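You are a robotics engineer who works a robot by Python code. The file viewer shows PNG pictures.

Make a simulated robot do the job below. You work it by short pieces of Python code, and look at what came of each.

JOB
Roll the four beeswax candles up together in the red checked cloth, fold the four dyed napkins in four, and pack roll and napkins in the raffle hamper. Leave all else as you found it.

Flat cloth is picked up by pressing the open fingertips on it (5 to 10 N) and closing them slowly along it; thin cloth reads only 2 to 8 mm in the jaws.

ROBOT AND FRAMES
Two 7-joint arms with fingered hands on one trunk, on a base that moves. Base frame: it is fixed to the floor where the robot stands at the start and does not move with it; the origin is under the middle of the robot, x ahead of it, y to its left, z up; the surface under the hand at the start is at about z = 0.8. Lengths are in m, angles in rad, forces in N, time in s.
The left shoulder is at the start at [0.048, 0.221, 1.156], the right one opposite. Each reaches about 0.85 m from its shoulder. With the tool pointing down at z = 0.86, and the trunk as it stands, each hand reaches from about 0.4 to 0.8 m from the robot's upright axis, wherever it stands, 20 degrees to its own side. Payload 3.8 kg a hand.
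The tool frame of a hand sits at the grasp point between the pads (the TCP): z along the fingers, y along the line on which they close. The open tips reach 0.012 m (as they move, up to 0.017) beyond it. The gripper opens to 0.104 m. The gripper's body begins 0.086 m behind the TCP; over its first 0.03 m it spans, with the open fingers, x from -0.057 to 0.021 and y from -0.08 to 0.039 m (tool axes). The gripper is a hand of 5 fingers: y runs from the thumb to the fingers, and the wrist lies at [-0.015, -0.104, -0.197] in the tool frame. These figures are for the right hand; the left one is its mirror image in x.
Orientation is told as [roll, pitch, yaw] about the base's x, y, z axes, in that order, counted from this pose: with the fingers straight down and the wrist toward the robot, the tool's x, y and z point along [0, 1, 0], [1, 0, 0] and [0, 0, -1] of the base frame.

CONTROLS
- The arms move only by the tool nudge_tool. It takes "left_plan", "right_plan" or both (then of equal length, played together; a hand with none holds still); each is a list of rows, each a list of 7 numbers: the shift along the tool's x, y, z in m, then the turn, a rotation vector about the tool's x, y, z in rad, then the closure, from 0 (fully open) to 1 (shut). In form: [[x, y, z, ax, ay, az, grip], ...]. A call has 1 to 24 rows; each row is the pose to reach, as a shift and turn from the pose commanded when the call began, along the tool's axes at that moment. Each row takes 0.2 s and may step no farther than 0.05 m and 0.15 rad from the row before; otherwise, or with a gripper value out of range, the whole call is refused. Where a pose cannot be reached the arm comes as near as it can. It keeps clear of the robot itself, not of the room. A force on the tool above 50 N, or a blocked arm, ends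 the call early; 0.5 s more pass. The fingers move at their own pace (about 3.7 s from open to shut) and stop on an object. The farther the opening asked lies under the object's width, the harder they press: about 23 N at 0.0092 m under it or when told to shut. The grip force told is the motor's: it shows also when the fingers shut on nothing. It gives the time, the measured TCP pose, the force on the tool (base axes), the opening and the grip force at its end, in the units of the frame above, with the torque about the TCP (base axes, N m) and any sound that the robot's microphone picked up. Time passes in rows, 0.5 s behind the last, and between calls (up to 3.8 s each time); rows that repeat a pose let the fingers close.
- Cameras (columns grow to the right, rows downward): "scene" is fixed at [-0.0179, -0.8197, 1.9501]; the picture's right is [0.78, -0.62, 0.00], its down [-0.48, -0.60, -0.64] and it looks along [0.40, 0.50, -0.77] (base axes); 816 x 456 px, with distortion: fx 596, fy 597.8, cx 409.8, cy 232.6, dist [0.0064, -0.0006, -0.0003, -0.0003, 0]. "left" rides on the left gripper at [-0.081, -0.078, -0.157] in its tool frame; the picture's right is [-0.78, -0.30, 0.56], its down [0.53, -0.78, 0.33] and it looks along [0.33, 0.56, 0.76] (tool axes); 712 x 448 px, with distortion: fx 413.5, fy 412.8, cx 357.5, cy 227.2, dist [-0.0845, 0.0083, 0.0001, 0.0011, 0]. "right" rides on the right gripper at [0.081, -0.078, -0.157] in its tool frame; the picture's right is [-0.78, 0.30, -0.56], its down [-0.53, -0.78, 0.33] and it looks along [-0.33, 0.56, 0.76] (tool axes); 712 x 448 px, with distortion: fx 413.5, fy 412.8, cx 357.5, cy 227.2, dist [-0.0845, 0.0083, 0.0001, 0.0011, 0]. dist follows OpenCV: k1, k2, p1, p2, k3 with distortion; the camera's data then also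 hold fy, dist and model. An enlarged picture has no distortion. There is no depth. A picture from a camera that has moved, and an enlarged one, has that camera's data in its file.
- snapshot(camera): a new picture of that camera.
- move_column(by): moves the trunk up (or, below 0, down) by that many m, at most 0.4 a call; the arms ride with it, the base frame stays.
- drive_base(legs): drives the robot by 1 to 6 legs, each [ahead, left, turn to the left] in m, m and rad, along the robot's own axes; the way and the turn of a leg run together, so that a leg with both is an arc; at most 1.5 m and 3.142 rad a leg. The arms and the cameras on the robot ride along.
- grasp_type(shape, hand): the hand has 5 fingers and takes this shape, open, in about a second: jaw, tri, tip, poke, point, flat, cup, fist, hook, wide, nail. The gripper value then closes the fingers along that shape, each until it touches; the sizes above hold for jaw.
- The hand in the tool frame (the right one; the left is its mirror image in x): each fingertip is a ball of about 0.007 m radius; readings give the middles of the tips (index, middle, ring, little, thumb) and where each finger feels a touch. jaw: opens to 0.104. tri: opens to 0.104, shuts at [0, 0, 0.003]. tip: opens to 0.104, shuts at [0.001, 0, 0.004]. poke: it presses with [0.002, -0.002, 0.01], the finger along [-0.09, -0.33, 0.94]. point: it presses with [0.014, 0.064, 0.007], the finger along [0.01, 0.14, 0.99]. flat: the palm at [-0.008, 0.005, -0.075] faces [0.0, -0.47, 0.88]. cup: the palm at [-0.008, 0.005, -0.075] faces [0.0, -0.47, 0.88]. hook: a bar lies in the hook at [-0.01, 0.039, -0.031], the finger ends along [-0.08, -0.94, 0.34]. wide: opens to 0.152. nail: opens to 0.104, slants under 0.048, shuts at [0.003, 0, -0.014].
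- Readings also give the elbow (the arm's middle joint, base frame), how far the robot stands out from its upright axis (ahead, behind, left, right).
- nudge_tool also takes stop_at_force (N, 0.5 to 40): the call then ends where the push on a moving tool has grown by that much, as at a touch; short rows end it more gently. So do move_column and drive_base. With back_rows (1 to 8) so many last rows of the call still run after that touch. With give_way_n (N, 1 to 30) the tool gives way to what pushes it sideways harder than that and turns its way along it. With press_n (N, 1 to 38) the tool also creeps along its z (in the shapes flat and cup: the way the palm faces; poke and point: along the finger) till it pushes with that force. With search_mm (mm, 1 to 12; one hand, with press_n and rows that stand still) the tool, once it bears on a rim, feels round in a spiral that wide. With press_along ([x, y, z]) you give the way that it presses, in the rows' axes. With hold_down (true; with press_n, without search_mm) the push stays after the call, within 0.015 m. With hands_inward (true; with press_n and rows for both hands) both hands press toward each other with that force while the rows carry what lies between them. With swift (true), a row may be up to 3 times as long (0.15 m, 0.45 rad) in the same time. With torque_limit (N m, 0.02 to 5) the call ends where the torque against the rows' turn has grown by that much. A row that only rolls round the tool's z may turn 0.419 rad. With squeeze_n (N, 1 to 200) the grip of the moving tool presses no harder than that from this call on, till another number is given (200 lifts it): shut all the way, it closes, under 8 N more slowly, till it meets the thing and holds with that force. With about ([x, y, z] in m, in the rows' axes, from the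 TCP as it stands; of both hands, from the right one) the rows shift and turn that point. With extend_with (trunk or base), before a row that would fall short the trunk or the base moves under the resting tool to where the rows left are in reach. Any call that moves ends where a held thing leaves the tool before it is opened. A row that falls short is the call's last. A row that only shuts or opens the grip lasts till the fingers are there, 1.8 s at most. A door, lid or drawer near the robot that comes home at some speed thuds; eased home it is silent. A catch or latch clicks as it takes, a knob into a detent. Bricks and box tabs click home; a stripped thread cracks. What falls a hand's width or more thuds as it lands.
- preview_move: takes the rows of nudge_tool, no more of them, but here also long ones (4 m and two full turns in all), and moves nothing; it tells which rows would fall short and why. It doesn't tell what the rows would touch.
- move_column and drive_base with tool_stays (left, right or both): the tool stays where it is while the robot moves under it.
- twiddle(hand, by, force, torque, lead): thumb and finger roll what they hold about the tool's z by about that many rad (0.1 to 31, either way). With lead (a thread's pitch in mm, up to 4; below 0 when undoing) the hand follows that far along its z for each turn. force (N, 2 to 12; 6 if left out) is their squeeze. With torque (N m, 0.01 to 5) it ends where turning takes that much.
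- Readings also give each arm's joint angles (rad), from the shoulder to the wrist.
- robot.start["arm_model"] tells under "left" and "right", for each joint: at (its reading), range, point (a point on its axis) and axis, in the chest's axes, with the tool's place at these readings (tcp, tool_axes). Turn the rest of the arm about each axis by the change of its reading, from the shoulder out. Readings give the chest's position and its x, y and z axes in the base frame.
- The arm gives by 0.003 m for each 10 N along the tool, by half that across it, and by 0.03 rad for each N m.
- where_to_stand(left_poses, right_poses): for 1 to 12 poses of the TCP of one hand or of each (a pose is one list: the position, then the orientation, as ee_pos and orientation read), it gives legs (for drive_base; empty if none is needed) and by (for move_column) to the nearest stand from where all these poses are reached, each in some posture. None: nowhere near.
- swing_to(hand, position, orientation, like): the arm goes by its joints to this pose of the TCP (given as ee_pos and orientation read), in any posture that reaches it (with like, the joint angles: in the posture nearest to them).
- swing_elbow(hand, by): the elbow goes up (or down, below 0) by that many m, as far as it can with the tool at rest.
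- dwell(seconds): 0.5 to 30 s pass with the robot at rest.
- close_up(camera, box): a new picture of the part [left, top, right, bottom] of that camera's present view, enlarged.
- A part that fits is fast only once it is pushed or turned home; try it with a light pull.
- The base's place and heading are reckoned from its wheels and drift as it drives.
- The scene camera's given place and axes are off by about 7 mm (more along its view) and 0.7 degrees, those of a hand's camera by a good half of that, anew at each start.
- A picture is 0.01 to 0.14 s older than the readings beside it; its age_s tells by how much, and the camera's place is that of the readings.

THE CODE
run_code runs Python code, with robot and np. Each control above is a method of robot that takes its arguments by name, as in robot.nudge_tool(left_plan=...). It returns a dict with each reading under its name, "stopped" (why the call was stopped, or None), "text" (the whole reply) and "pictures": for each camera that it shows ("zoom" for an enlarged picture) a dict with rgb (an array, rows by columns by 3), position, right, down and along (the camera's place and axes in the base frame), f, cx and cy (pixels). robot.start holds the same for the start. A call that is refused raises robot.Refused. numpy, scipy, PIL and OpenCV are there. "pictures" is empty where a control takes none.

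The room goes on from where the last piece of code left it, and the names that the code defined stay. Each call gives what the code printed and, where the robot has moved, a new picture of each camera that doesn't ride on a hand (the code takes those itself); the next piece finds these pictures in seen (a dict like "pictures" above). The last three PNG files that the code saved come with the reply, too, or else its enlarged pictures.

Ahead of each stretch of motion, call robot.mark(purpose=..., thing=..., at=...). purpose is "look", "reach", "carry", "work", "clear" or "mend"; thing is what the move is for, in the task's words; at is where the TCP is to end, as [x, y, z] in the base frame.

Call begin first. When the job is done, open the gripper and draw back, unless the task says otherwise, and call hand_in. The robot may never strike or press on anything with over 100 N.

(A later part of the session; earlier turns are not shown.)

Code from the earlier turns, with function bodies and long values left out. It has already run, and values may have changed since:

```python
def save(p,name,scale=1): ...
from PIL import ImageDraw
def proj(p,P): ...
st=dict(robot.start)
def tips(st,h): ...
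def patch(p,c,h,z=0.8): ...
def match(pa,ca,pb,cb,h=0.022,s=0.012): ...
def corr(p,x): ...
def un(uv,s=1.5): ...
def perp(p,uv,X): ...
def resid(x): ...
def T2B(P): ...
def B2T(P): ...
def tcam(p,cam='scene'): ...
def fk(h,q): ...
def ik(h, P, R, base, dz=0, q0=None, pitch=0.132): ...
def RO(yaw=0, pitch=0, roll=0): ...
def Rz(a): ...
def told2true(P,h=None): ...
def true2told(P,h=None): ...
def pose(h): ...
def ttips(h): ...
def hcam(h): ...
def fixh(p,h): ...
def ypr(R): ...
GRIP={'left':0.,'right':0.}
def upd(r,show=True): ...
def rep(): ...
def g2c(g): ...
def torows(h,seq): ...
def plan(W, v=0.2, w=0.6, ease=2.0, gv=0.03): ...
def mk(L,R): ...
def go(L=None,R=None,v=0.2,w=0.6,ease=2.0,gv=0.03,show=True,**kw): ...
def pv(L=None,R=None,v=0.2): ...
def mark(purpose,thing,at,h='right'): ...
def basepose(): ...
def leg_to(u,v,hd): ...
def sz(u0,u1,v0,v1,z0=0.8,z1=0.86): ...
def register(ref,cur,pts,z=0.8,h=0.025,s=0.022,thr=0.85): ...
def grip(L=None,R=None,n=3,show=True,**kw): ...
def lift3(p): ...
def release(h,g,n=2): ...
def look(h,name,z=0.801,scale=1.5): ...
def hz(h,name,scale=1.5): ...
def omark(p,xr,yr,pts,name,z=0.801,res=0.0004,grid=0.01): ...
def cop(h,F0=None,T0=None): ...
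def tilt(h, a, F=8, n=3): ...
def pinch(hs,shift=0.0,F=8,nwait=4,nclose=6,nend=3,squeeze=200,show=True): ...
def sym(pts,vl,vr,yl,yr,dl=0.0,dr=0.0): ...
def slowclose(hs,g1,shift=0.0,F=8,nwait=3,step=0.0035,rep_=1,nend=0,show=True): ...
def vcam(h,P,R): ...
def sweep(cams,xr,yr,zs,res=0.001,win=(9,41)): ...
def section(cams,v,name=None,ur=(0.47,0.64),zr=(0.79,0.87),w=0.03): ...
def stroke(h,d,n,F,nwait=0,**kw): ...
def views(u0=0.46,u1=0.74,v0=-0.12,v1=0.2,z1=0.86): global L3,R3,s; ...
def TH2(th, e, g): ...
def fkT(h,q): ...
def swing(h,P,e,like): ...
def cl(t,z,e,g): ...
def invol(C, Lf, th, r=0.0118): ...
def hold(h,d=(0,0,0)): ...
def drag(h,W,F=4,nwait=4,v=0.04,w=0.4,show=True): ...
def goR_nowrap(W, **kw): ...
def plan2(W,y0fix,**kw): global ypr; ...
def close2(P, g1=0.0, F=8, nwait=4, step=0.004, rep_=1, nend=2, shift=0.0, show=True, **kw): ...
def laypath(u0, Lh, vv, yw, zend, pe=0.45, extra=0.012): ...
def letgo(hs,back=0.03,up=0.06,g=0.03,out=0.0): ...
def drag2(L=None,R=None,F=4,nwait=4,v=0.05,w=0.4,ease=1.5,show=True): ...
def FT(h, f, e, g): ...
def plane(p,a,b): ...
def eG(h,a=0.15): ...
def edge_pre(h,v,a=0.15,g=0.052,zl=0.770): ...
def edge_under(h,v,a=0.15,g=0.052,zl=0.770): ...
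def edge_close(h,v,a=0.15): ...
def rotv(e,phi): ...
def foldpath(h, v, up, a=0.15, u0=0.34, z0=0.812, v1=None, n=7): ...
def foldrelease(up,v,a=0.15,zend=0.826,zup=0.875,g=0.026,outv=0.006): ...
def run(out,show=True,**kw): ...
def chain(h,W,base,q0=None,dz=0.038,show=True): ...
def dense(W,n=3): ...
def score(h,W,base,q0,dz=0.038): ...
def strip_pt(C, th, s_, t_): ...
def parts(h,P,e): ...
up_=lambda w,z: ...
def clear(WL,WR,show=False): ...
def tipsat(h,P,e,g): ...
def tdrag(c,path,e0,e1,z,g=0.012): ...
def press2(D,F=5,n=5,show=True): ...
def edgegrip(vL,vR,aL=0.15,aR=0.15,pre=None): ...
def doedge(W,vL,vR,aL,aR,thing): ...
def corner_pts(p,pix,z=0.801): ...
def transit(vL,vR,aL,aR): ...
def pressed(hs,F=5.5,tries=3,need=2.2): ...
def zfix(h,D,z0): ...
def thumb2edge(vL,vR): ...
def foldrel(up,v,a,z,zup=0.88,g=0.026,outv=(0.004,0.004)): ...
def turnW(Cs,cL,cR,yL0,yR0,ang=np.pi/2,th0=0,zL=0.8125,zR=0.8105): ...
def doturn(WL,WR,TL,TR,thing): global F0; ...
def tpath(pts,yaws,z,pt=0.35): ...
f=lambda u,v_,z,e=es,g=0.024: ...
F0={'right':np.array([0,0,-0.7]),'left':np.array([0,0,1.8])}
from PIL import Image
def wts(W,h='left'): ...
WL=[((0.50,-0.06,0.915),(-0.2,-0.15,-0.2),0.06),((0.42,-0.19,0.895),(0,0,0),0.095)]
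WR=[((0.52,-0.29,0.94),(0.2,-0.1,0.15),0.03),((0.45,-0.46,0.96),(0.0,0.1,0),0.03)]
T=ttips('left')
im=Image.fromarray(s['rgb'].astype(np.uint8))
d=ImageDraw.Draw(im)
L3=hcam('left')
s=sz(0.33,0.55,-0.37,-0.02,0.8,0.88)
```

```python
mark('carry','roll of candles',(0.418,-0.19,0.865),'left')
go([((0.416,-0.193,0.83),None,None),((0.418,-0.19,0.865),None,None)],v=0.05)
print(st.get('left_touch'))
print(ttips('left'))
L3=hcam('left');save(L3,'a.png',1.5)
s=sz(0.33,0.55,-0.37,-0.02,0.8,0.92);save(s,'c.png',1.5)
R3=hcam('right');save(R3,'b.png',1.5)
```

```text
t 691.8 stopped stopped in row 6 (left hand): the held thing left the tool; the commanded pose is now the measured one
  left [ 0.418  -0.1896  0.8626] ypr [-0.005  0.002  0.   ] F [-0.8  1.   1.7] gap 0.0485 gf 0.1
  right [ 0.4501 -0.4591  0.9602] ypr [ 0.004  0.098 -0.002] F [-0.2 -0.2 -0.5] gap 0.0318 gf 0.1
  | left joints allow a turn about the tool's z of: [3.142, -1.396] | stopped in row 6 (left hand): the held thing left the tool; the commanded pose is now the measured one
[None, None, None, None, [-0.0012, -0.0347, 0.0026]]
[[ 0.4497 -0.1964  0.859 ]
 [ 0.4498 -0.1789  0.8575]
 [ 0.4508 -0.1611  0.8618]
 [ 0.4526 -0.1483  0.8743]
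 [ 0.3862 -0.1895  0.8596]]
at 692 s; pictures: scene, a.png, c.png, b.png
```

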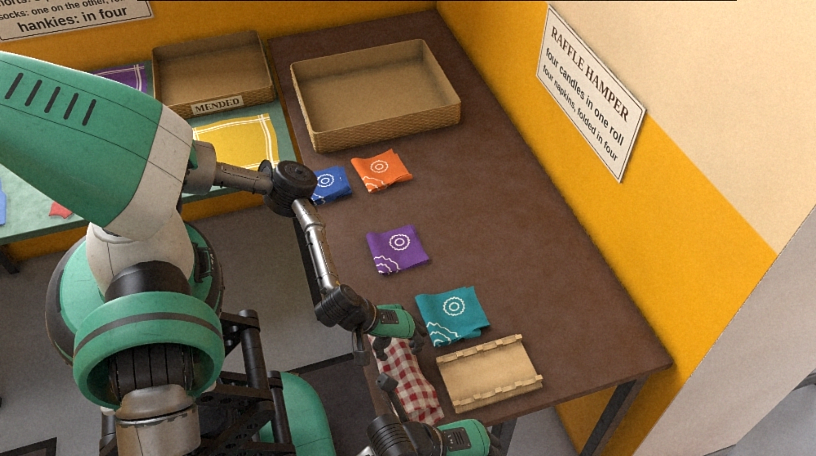

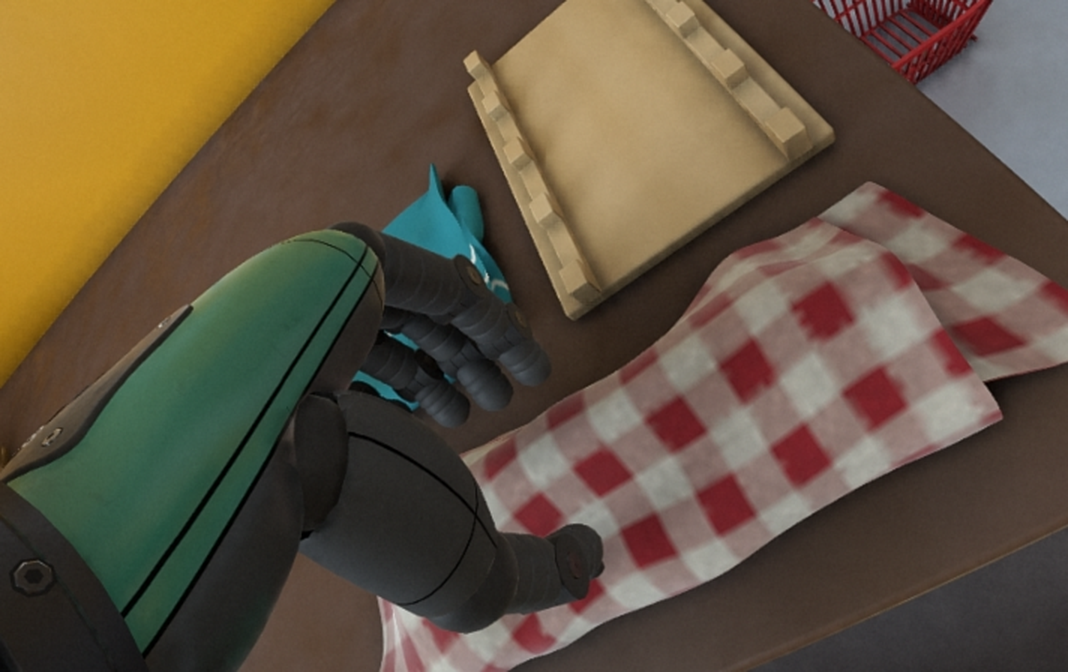

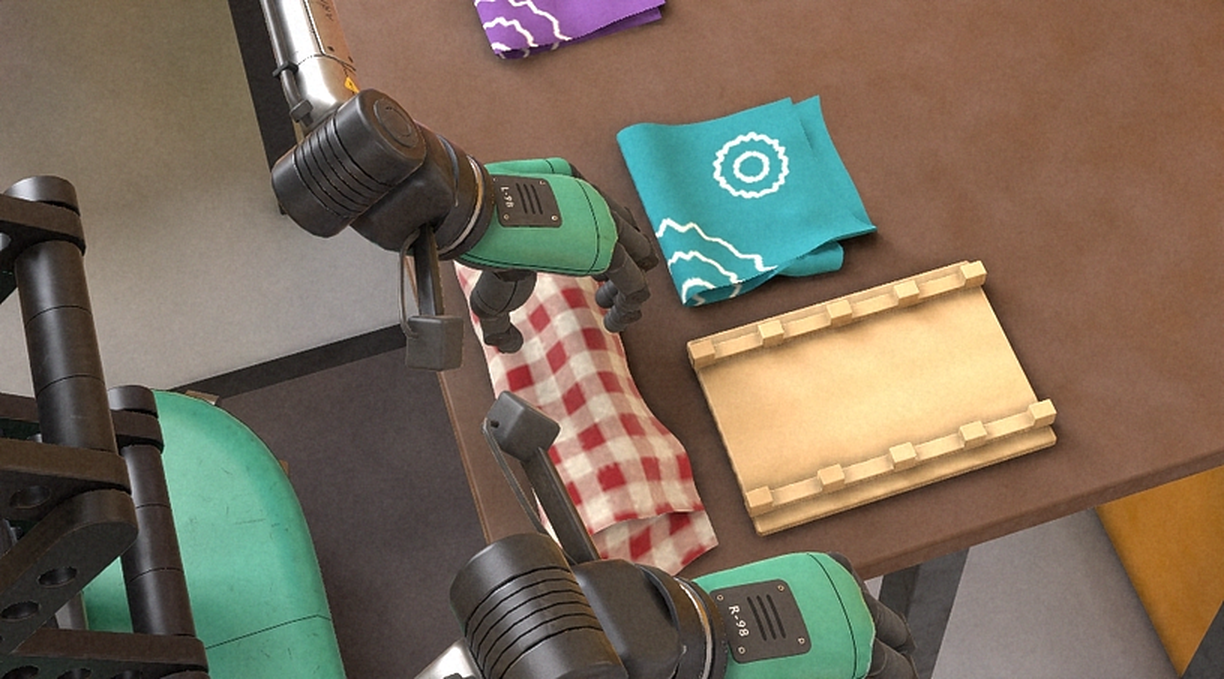

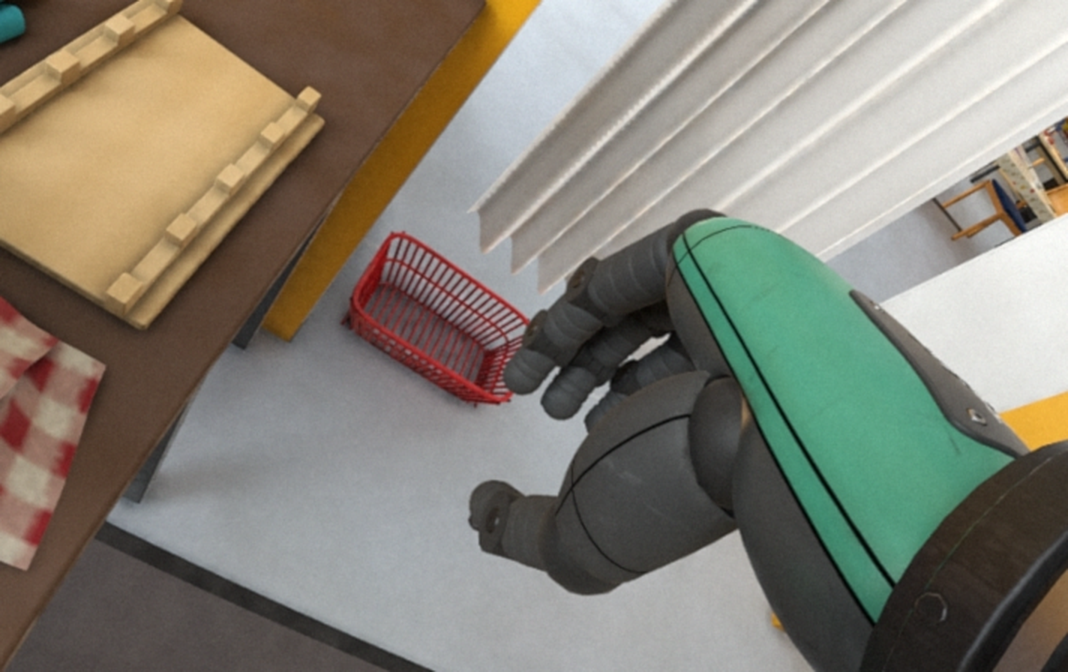

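```python
omark(L3,(0.33,0.53),(-0.33,-0.02),[(0.416,-0.19)],'b.png',z=0.825,res=0.0003)
omark(s,(0.33,0.53),(-0.38,0.0),[(0.416,-0.19)],'a.png',z=0.82,res=0.0003)
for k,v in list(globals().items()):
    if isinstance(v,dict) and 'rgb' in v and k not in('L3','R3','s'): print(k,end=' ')
p0=robot.start['pictures'];print(p0.keys())
Image.fromarray(p0['scene']['rgb']).resize((1632,912),Image.LANCZOS).save('c.png')
```

```text
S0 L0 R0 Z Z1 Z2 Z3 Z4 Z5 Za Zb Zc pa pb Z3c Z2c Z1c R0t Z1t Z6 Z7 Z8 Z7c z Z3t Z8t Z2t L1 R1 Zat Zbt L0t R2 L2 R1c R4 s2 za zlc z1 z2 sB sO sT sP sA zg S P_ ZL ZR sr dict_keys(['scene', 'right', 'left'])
at 692 s; pictures: b.png, a.png, c.png
```

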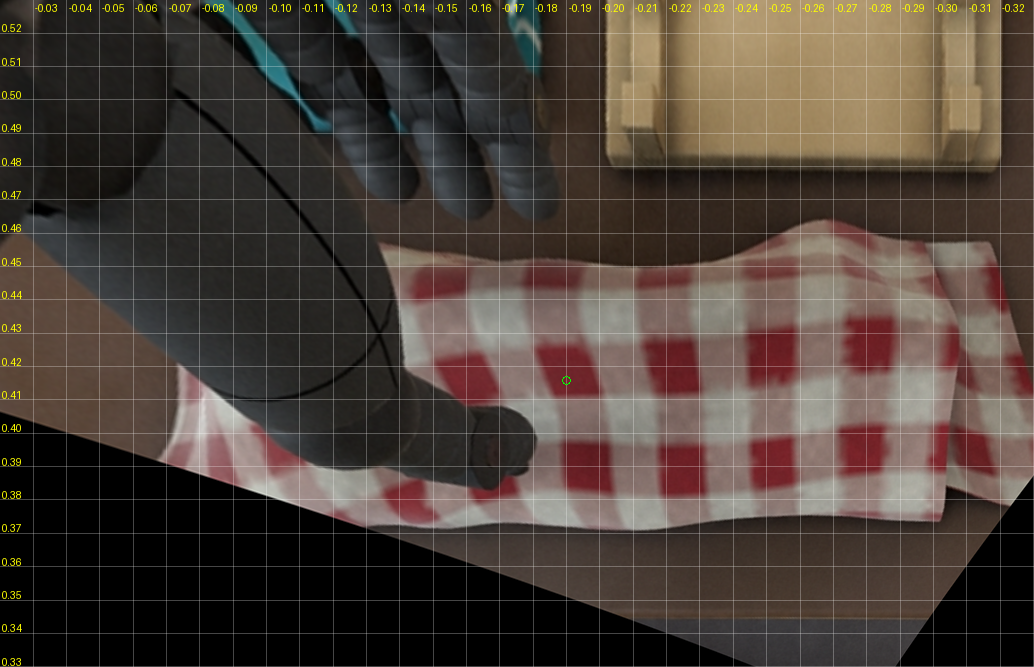

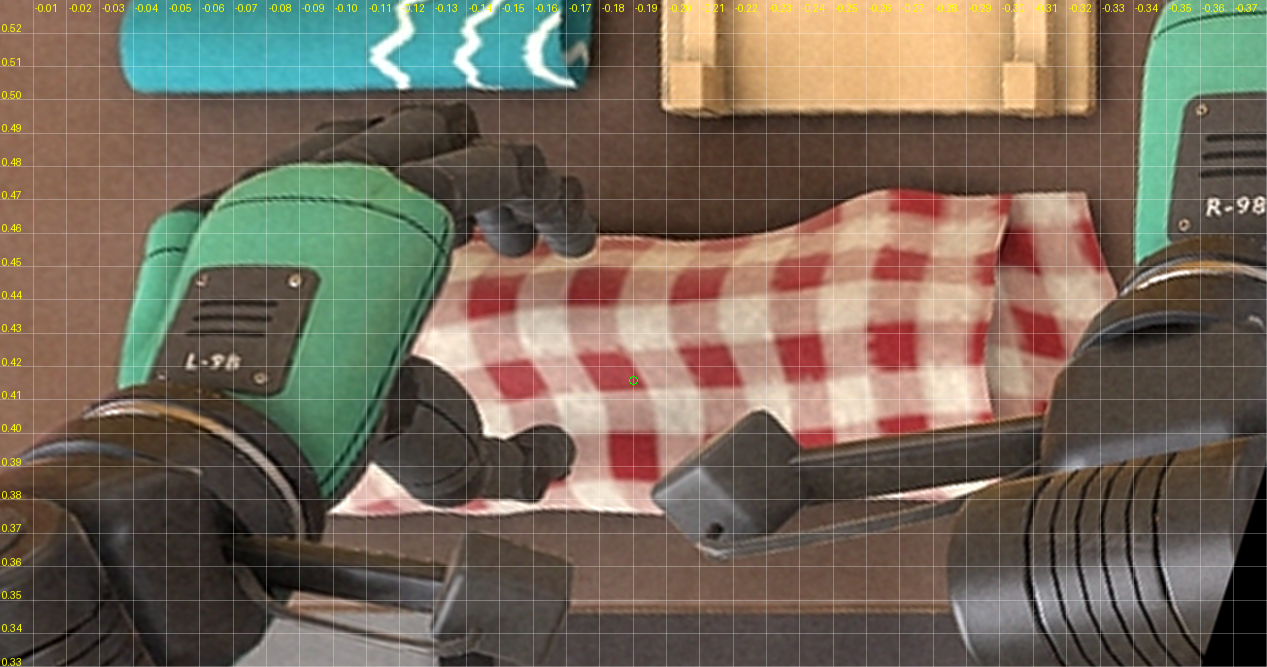

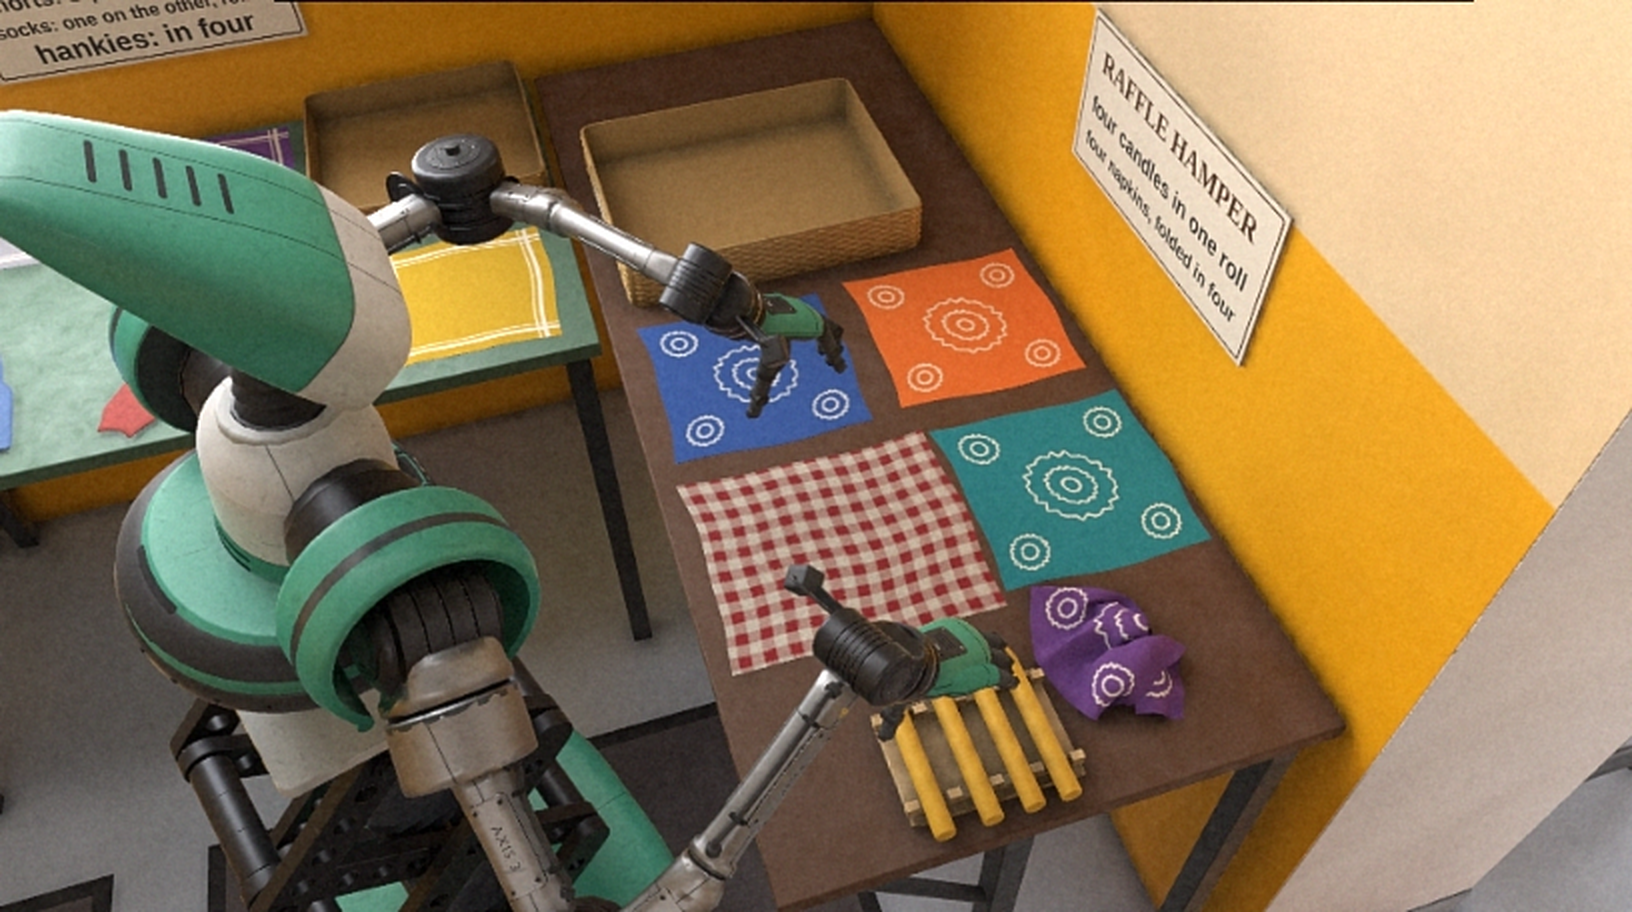

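```python
import cv2
def red(p,P):
    q=proj(p,P.reshape(-1,3)).astype(np.float32).reshape(*P.shape[:2],2)
    im=np.asarray(p['rgb']).astype(np.float32)
    f=im[...,1]/(im[...,0]+1)
    return cv2.remap(f,q[...,0],q[...,1],cv2.INTER_LINEAR)
def prof(pa,pb,v0,v1,us,off=(0.004,0.002),hw=0.009):
    out=[]
    for u in us:
        U,V=np.meshgrid(np.arange(u-hw,u+hw,0.0007),np.arange(v0,v1,0.0007),indexing='ij');best=[]
        for z in np.arange(0.80,0.855,0.001):
            P=np.dstack([U,V,np.full_like(U,z)])
            a=red(pa,P);b=red(pb,P+[*off,0]);a-=a.mean();b-=b.mean()
            best.append(((a*b).sum()/np.sqrt((a*a).sum()*(b*b).sum()),z))
        c,z=max(best);out.append((round(u,3),round(z,3),round(float(c),2)))
    return out
s=sz(0.36,0.5,-0.35,-0.12,0.8,0.85)
for off in[(0.004,0.0),(0.004,0.002)]:
    print(off)
    print(prof(L3,s,-0.235,-0.185,np.arange(0.405,0.456,0.005),off,0.006))
    print(prof(L3,s,-0.29,-0.245,np.arange(0.405,0.456,0.005),off,0.006))
# reference: rack base corner, in both
omark(L3,(0.43,0.53),(-0.34,-0.15),[],'a.png',z=0.808,res=0.0002)
omark(s,(0.43,0.53),(-0.34,-0.15),[],'b.png',z=0.808,res=0.0002)
save(s,'c.png',1.5)
```

```text
(0.004, 0.0)
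[(np.float64(0.405), np.float64(0.84), 0.88), (np.float64(0.41), np.float64(0.843), 0.8), (np.float64(0.415), np.float64(0.848), 0.9), (np.float64(0.42), np.float64(0.848), 0.88), (np.float64(0.425), np.float64(0.852), 0.76), (np.float64(0.43), np.float64(0.847), 0.8), (np.float64(0.435), np.float64(0.844), 0.69), (np.float64(0.44), np.float64(0.844), 0.63), (np.float64(0.445), np.float64(0.836), 0.63), (np.float64(0.45), np.float64(0.854), 0.51), (np.float64(0.455), np.float64(0.854), 0.66)]
[(np.float64(0.405), np.float64(0.843), 0.84), (np.float64(0.41), np.float64(0.844), 0.93), (np.float64(0.415), np.float64(0.846), 0.91), (np.float64(0.42), np.float64(0.846), 0.91), (np.float64(0.425), np.float64(0.846), 0.91), (np.float64(0.43), np.float64(0.844), 0.85), (np.float64(0.435), np.float64(0.841), 0.72), (np.float64(0.44), np.float64(0.839), 0.57), (np.float64(0.445), np.float64(0.835), 0.36), (np.float64(0.45), np.float64(0.83), 0.38), (np.float64(0.455), np.float64(0.825), 0.53)]
(0.004, 0.002)
[(np.float64(0.405), np.float64(0.836), 0.98), (np.float64(0.41), np.float64(0.838), 0.95), (np.float64(0.415), np.float64(0.845), 0.95), (np.float64(0.42), np.float64(0.845), 0.97), (np.float64(0.425), np.float64(0.85), 0.92), (np.float64(0.43), np.float64(0.848), 0.94), (np.float64(0.435), np.float64(0.846), 0.85), (np.float64(0.44), np.float64(0.844), 0.78), (np.float64(0.445), np.float64(0.836), 0.74), (np.float64(0.45), np.float64(0.854), 0.61), (np.float64(0.455), np.float64(0.854), 0.74)]
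[(np.float64(0.405), np.float64(0.834), 0.93), (np.float64(0.41), np.float64(0.84), 0.98), (np.float64(0.415), np.float64(0.842), 0.96), (np.float64(0.42), np.float64(0.843), 0.97), (np.float64(0.425), np.float64(0.844), 0.97), (np.float64(0.43), np.float64(0.843), 0.94), (np.float64(0.435), np.float64(0.841), 0.77), (np.float64(0.44), np.float64(0.837), 0.62), (np.float64(0.445), np.float64(0.834), 0.44), (np.float64(0.45), np.float64(0.83), 0.43), (np.float64(0.455), np.float64(0.824), 0.54)]
at 692 s; pictures: a.png, b.png, c.png
```

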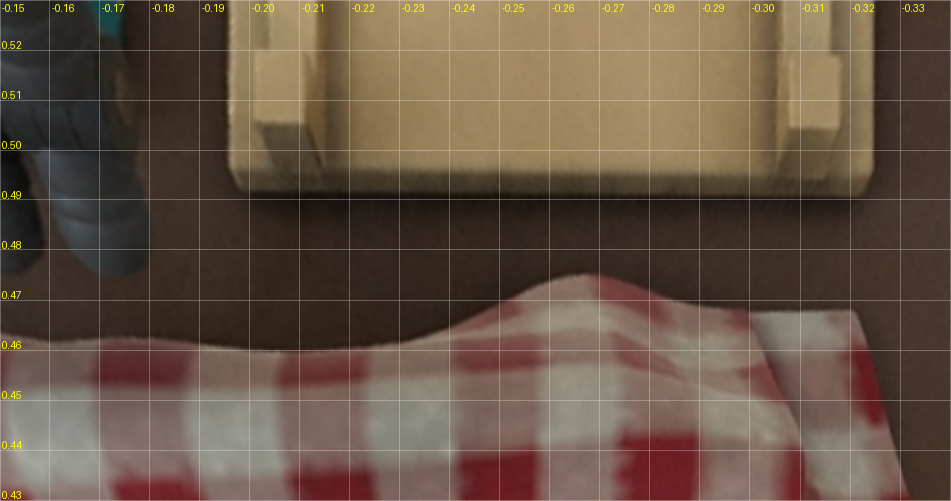

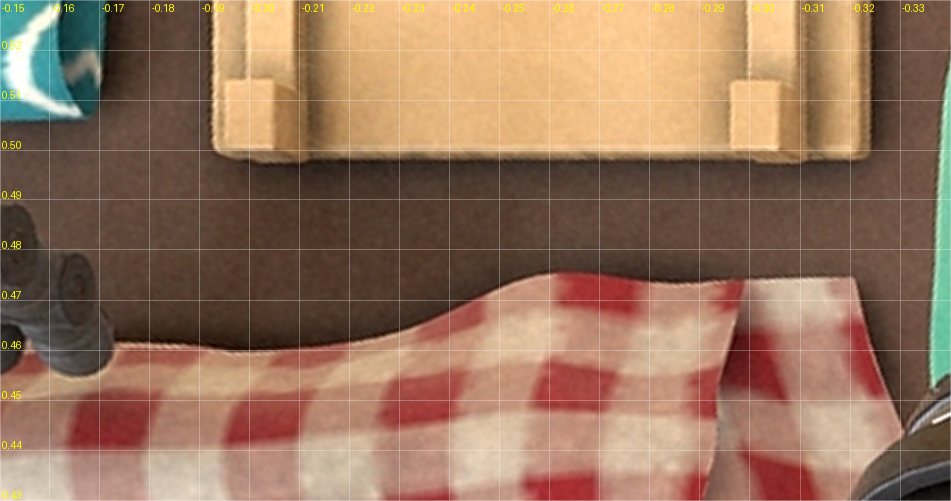

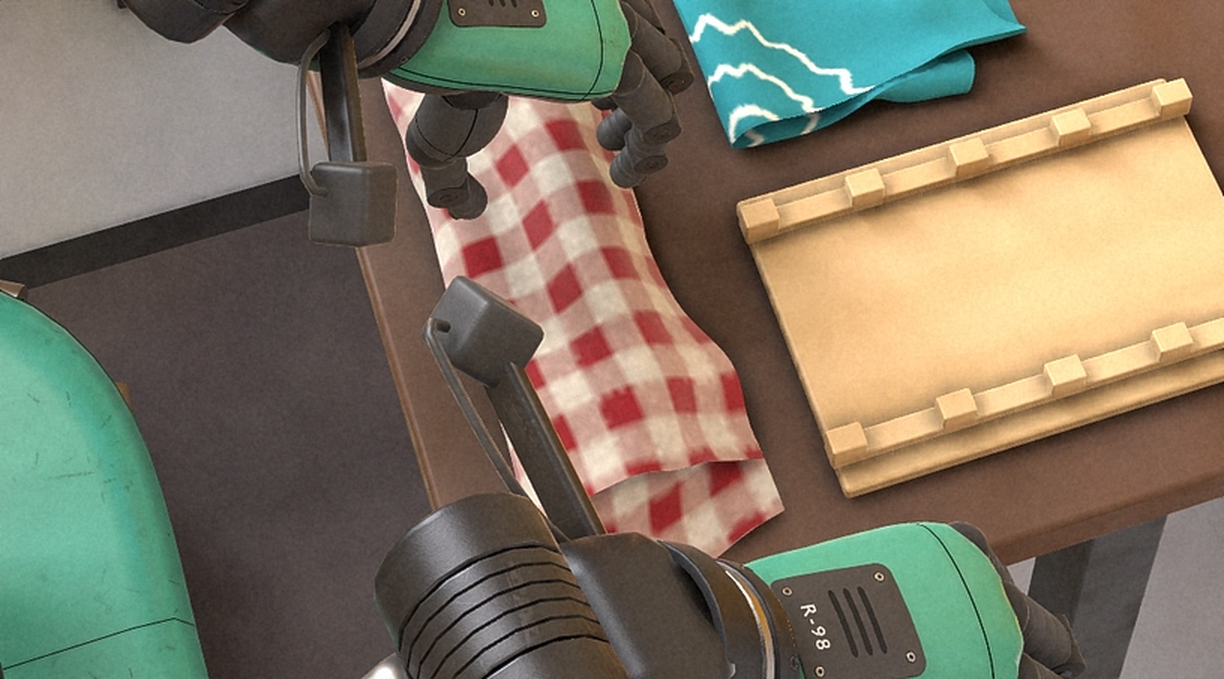

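```python
mark('mend','roll of candles',(0.412,-0.197,0.812),'left')
GRIP['left']=g2c(0.0485)
go([((0.413,-0.196,0.858),(0,0,0),0.092),((0.412,-0.197,0.835),(0,0,0),0.097),((0.412,-0.197,0.816),(0,0,0),0.097)],v=0.06,gv=0.028)
F0['left']=B2T(st['left_ft_force']).copy()
if not st['stopped']:
    press2({'left':(0,0,-0.001)},F=3,n=4)
print(ttips('left'));print(st.get('left_touch'), st['left_torque'])
L3=hcam('left');save(L3,'a.png',1.5)
s=sz(0.33,0.55,-0.37,-0.02,0.8,0.88);save(s,'c.png',1.5)
```

```text
t 694.8 stopped None
  left [ 0.412  -0.1978  0.8161] ypr [ 0.004 -0.     0.   ] F [-0.9  1.   2. ] gap 0.097 gf 0.0
  right [ 0.4501 -0.4591  0.9602] ypr [ 0.004  0.098 -0.002] F [-0.  -0.2 -0.4] gap 0.0318 gf 0.1
  | left joints allow a turn about the tool's z of: [2.967, -1.047]
t 695.9 stopped None
  left [ 0.4119 -0.1976  0.8139] ypr [ 0.004 -0.     0.   ] F [-0.8  1.1  1.9] gap 0.097 gf 0.0
  right [ 0.45   -0.459   0.9601] ypr [ 0.004  0.098 -0.002] F [ 0.  -0.1 -0.4] gap 0.0318 gf 0.1
  | left_mean force: [-0.42, 1.29, 1.97] | right_mean force: [-0.16, -0.04, -0.41] | left joints allow a turn about the tool's z of: [2.967, -1.047]
[[ 0.4665 -0.2028  0.8105]
 [ 0.4678 -0.1869  0.8094]
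 [ 0.4674 -0.1698  0.8128]
 [ 0.4626 -0.1551  0.8297]
 [ 0.3561 -0.1979  0.8107]]
[None, None, None, None, [-0.0012, -0.0347, 0.0026]] [-0.12, 0.08, -0.08]
at 696 s; pictures: scene, a.png, c.png
```

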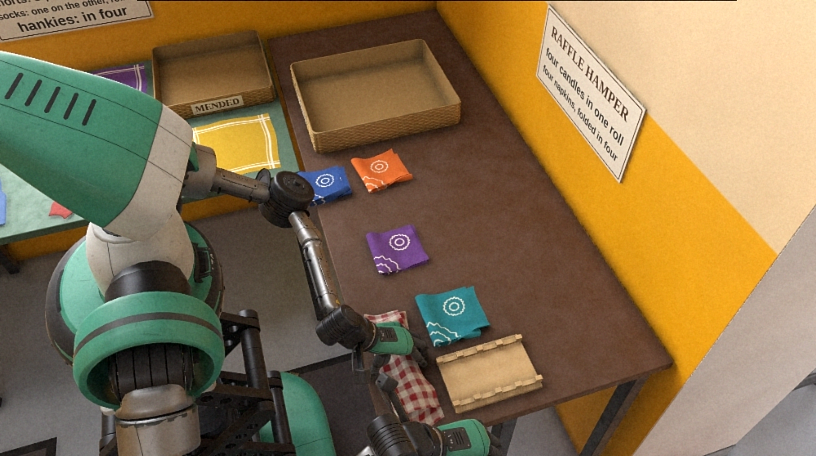

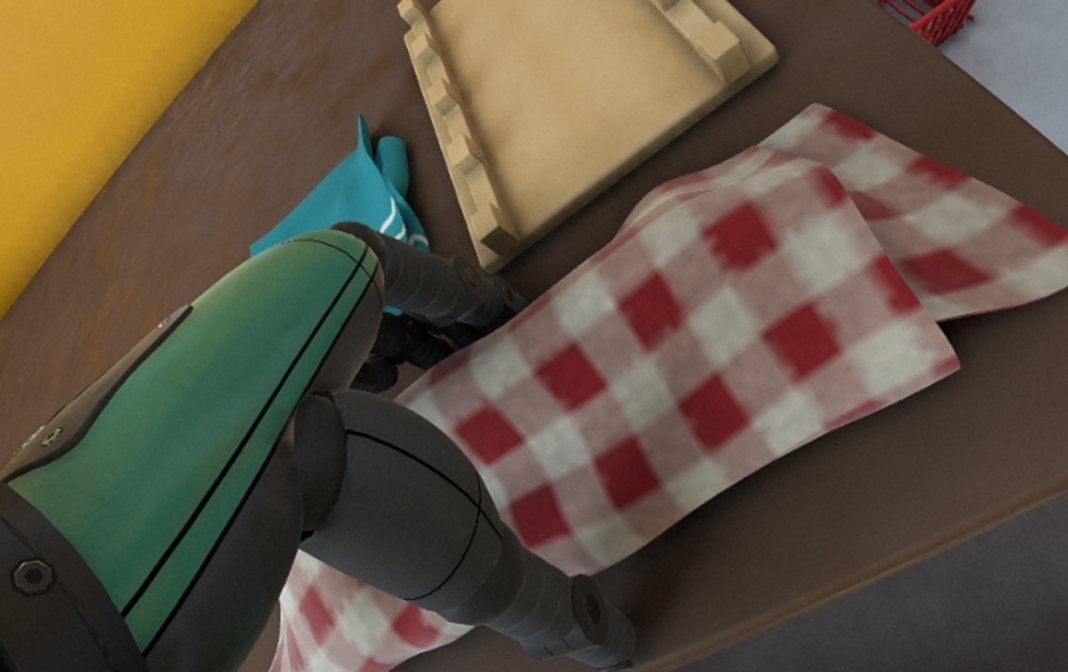

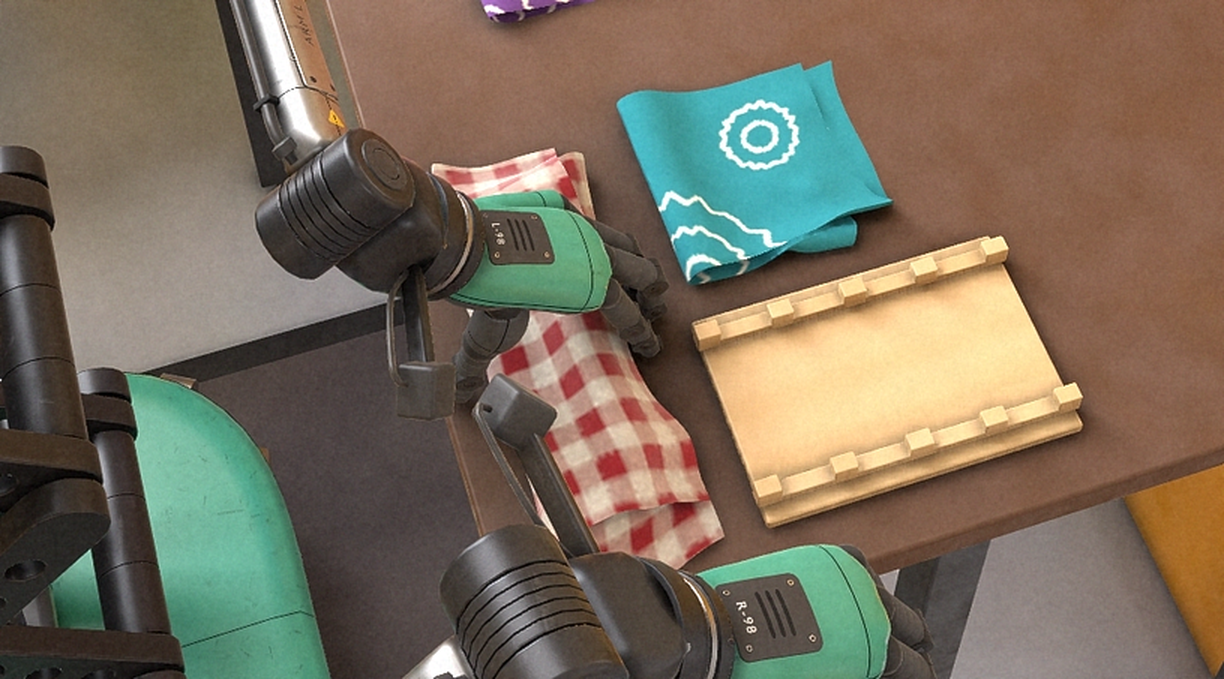

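```python
st.pop('left_touch',None)
press2({'left':(0,0,-0.002)},F=4.5,n=5)
print(ttips('left'));print(st.get('left_touch'), st['left_torque'])
```

```text
t 697.1 stopped None
  left [ 0.4122 -0.1975  0.8129] ypr [ 0.005  0.007 -0.   ] F [-1.1  2.   4.5] gap 0.0965 gf 0.0
  right [ 0.4499 -0.4589  0.9603] ypr [ 0.004  0.098 -0.002] F [ 0.  -0.3 -0.4] gap 0.0318 gf 0.1
  | left_mean force: [-0.52, 2.02, 4.61] | left_touch: [-, [0.0108, 0.0583, 0.0123], -, -, -] | right_mean force: [-0.15, -0.1, -0.41] | left joints allow a turn about the tool's z of: [2.793, -1.047]
[[ 0.4668 -0.2026  0.8099]
 [ 0.4681 -0.1867  0.8088]
 [ 0.4677 -0.1696  0.8122]
 [ 0.4628 -0.1549  0.8291]
 [ 0.3564 -0.1978  0.8093]]
[None, [0.0108, 0.0583, 0.0123], None, None, None] [-0.13, -0.05, -0.03]
at 697 s; pictures: scene
```

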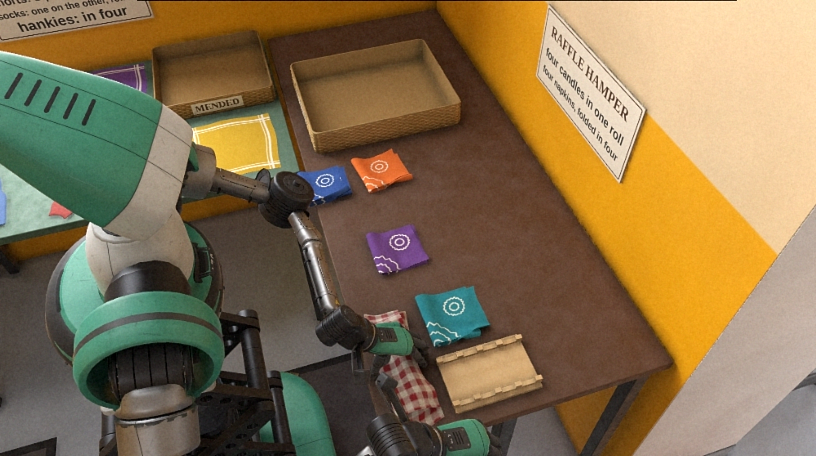

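```python
st.pop('left_touch',None)
mark('mend','roll of candles',(0.412,-0.197,0.813),'left')
grip(L=0.0,n=3,squeeze_n=12,press_n=4.0)
print(ttips('left'));print(st.get('left_touch'), st['left_torque'])
L3=hcam('left');save(L3,'a.png',1.5)
s=sz(0.33,0.55,-0.37,-0.02,0.8,0.88);save(s,'c.png',1.5)
```

```text
t 701.5 stopped None
  left [ 0.4117 -0.1972  0.8136] ypr [ 0.004 -0.002  0.   ] F [-0.8  0.9  3.5] gap 0.0602 gf 11.8
  right [ 0.4499 -0.4591  0.9602] ypr [ 0.004  0.098 -0.002] F [ 0.  -0.1 -0.3] gap 0.0318 gf 0.1
  | left_mean force: [-0.33, 1.04, 3.74] | left_touch: [-, [0.0073, 0.024, 0.0125], -, -, [-0.0012, -0.0442, 0.0004]] | right_mean force: [-0.16, -0.1, -0.46] | left joints allow a turn about the tool's z of: [2.967, -1.047]
[[ 0.4399 -0.2037  0.8095]
 [ 0.4377 -0.1859  0.8091]
 [ 0.4347 -0.1693  0.8132]
 [ 0.4327 -0.1543  0.8264]
 [ 0.3601 -0.1993  0.8107]]
[None, [0.0073, 0.024, 0.0125], None, None, [-0.0012, -0.0442, 0.0004]] [-0.06, 0.11, -0.05]
at 702 s; pictures: scene, a.png, c.png
```

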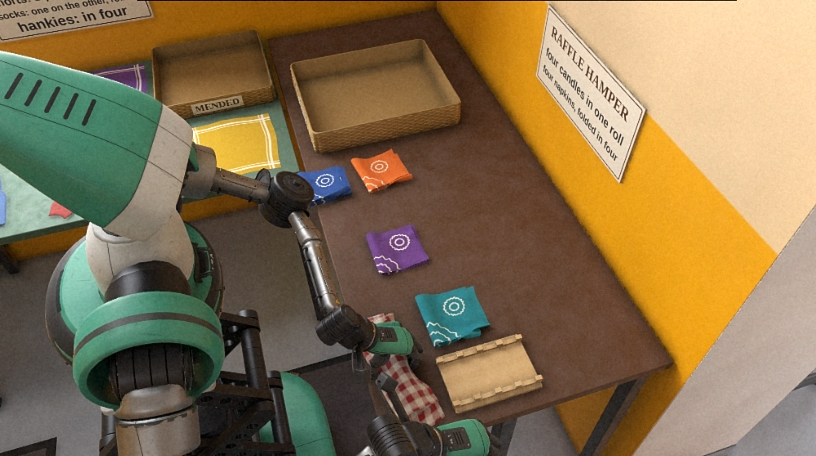

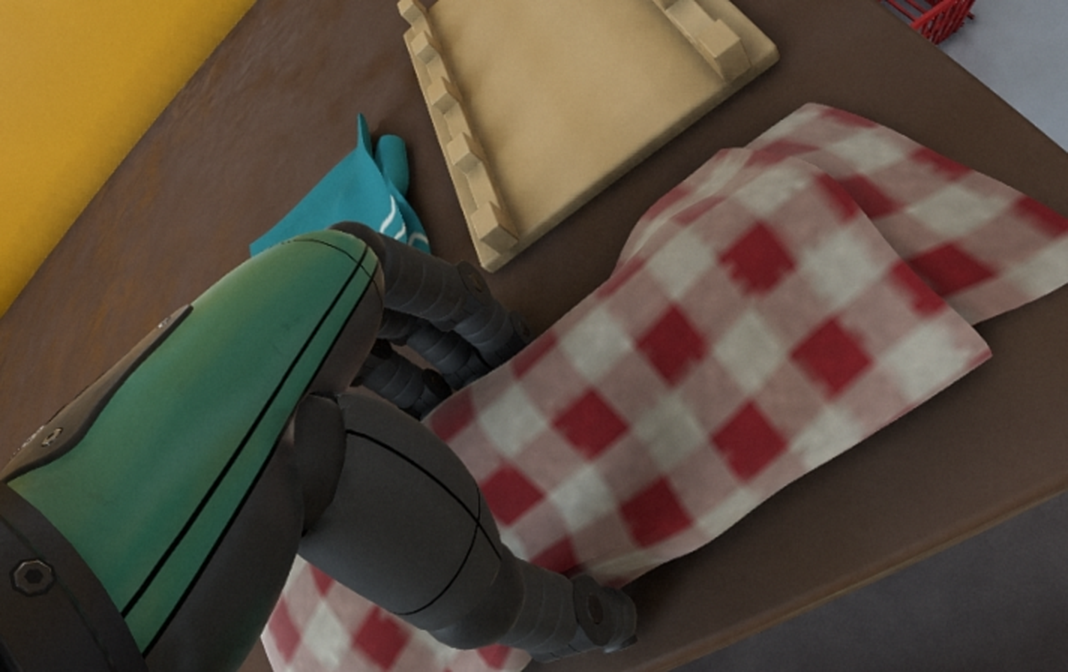

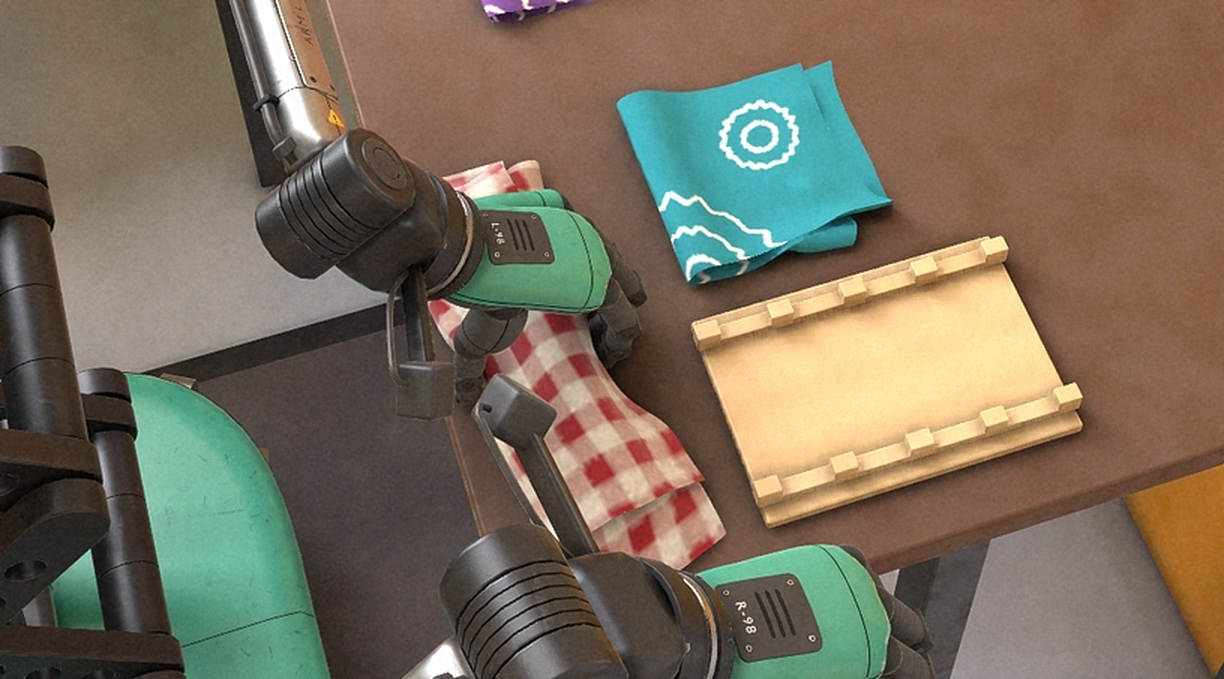

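```python
st.pop('left_touch',None)
mark('carry','roll of candles',(0.425,-0.195,0.84),'left')
go([((0.413,-0.197,0.822),None,None),((0.425,-0.195,0.84),(-0.04,0,0),None)],v=0.03)
print(ttips('left'));print(st.get('left_touch'), st['left_torque'])
L3=hcam('left');save(L3,'a.png',1.5)
s=sz(0.3,0.55,-0.37,-0.02,0.8,0.9);save(s,'c.png',1.5)
```

```text
t 703.3 stopped None
  left [ 0.4255 -0.1947  0.8394] ypr [-0.044 -0.     0.002] F [-0.9  1.2 -0.8] gap 0.06 gf 11.8
  right [ 0.4502 -0.4592  0.96  ] ypr [ 0.004  0.098 -0.002] F [-0.1 -0.  -0.2] gap 0.0318 gf 0.0
  | left_touch: [-, -, -, -, [-0.0014, -0.0438, 0.002]] | left joints allow a turn about the tool's z of: [2.793, -1.222]
[[ 0.4534 -0.2025  0.8354]
 [ 0.4521 -0.1847  0.835 ]
 [ 0.4497 -0.168   0.8399]
 [ 0.4486 -0.1529  0.8523]
 [ 0.3744 -0.1943  0.8368]]
[None, None, None, None, [-0.0014, -0.0438, 0.002]] [-0.14, 0.05, -0.07]
at 703 s; pictures: scene, a.png, c.png
```

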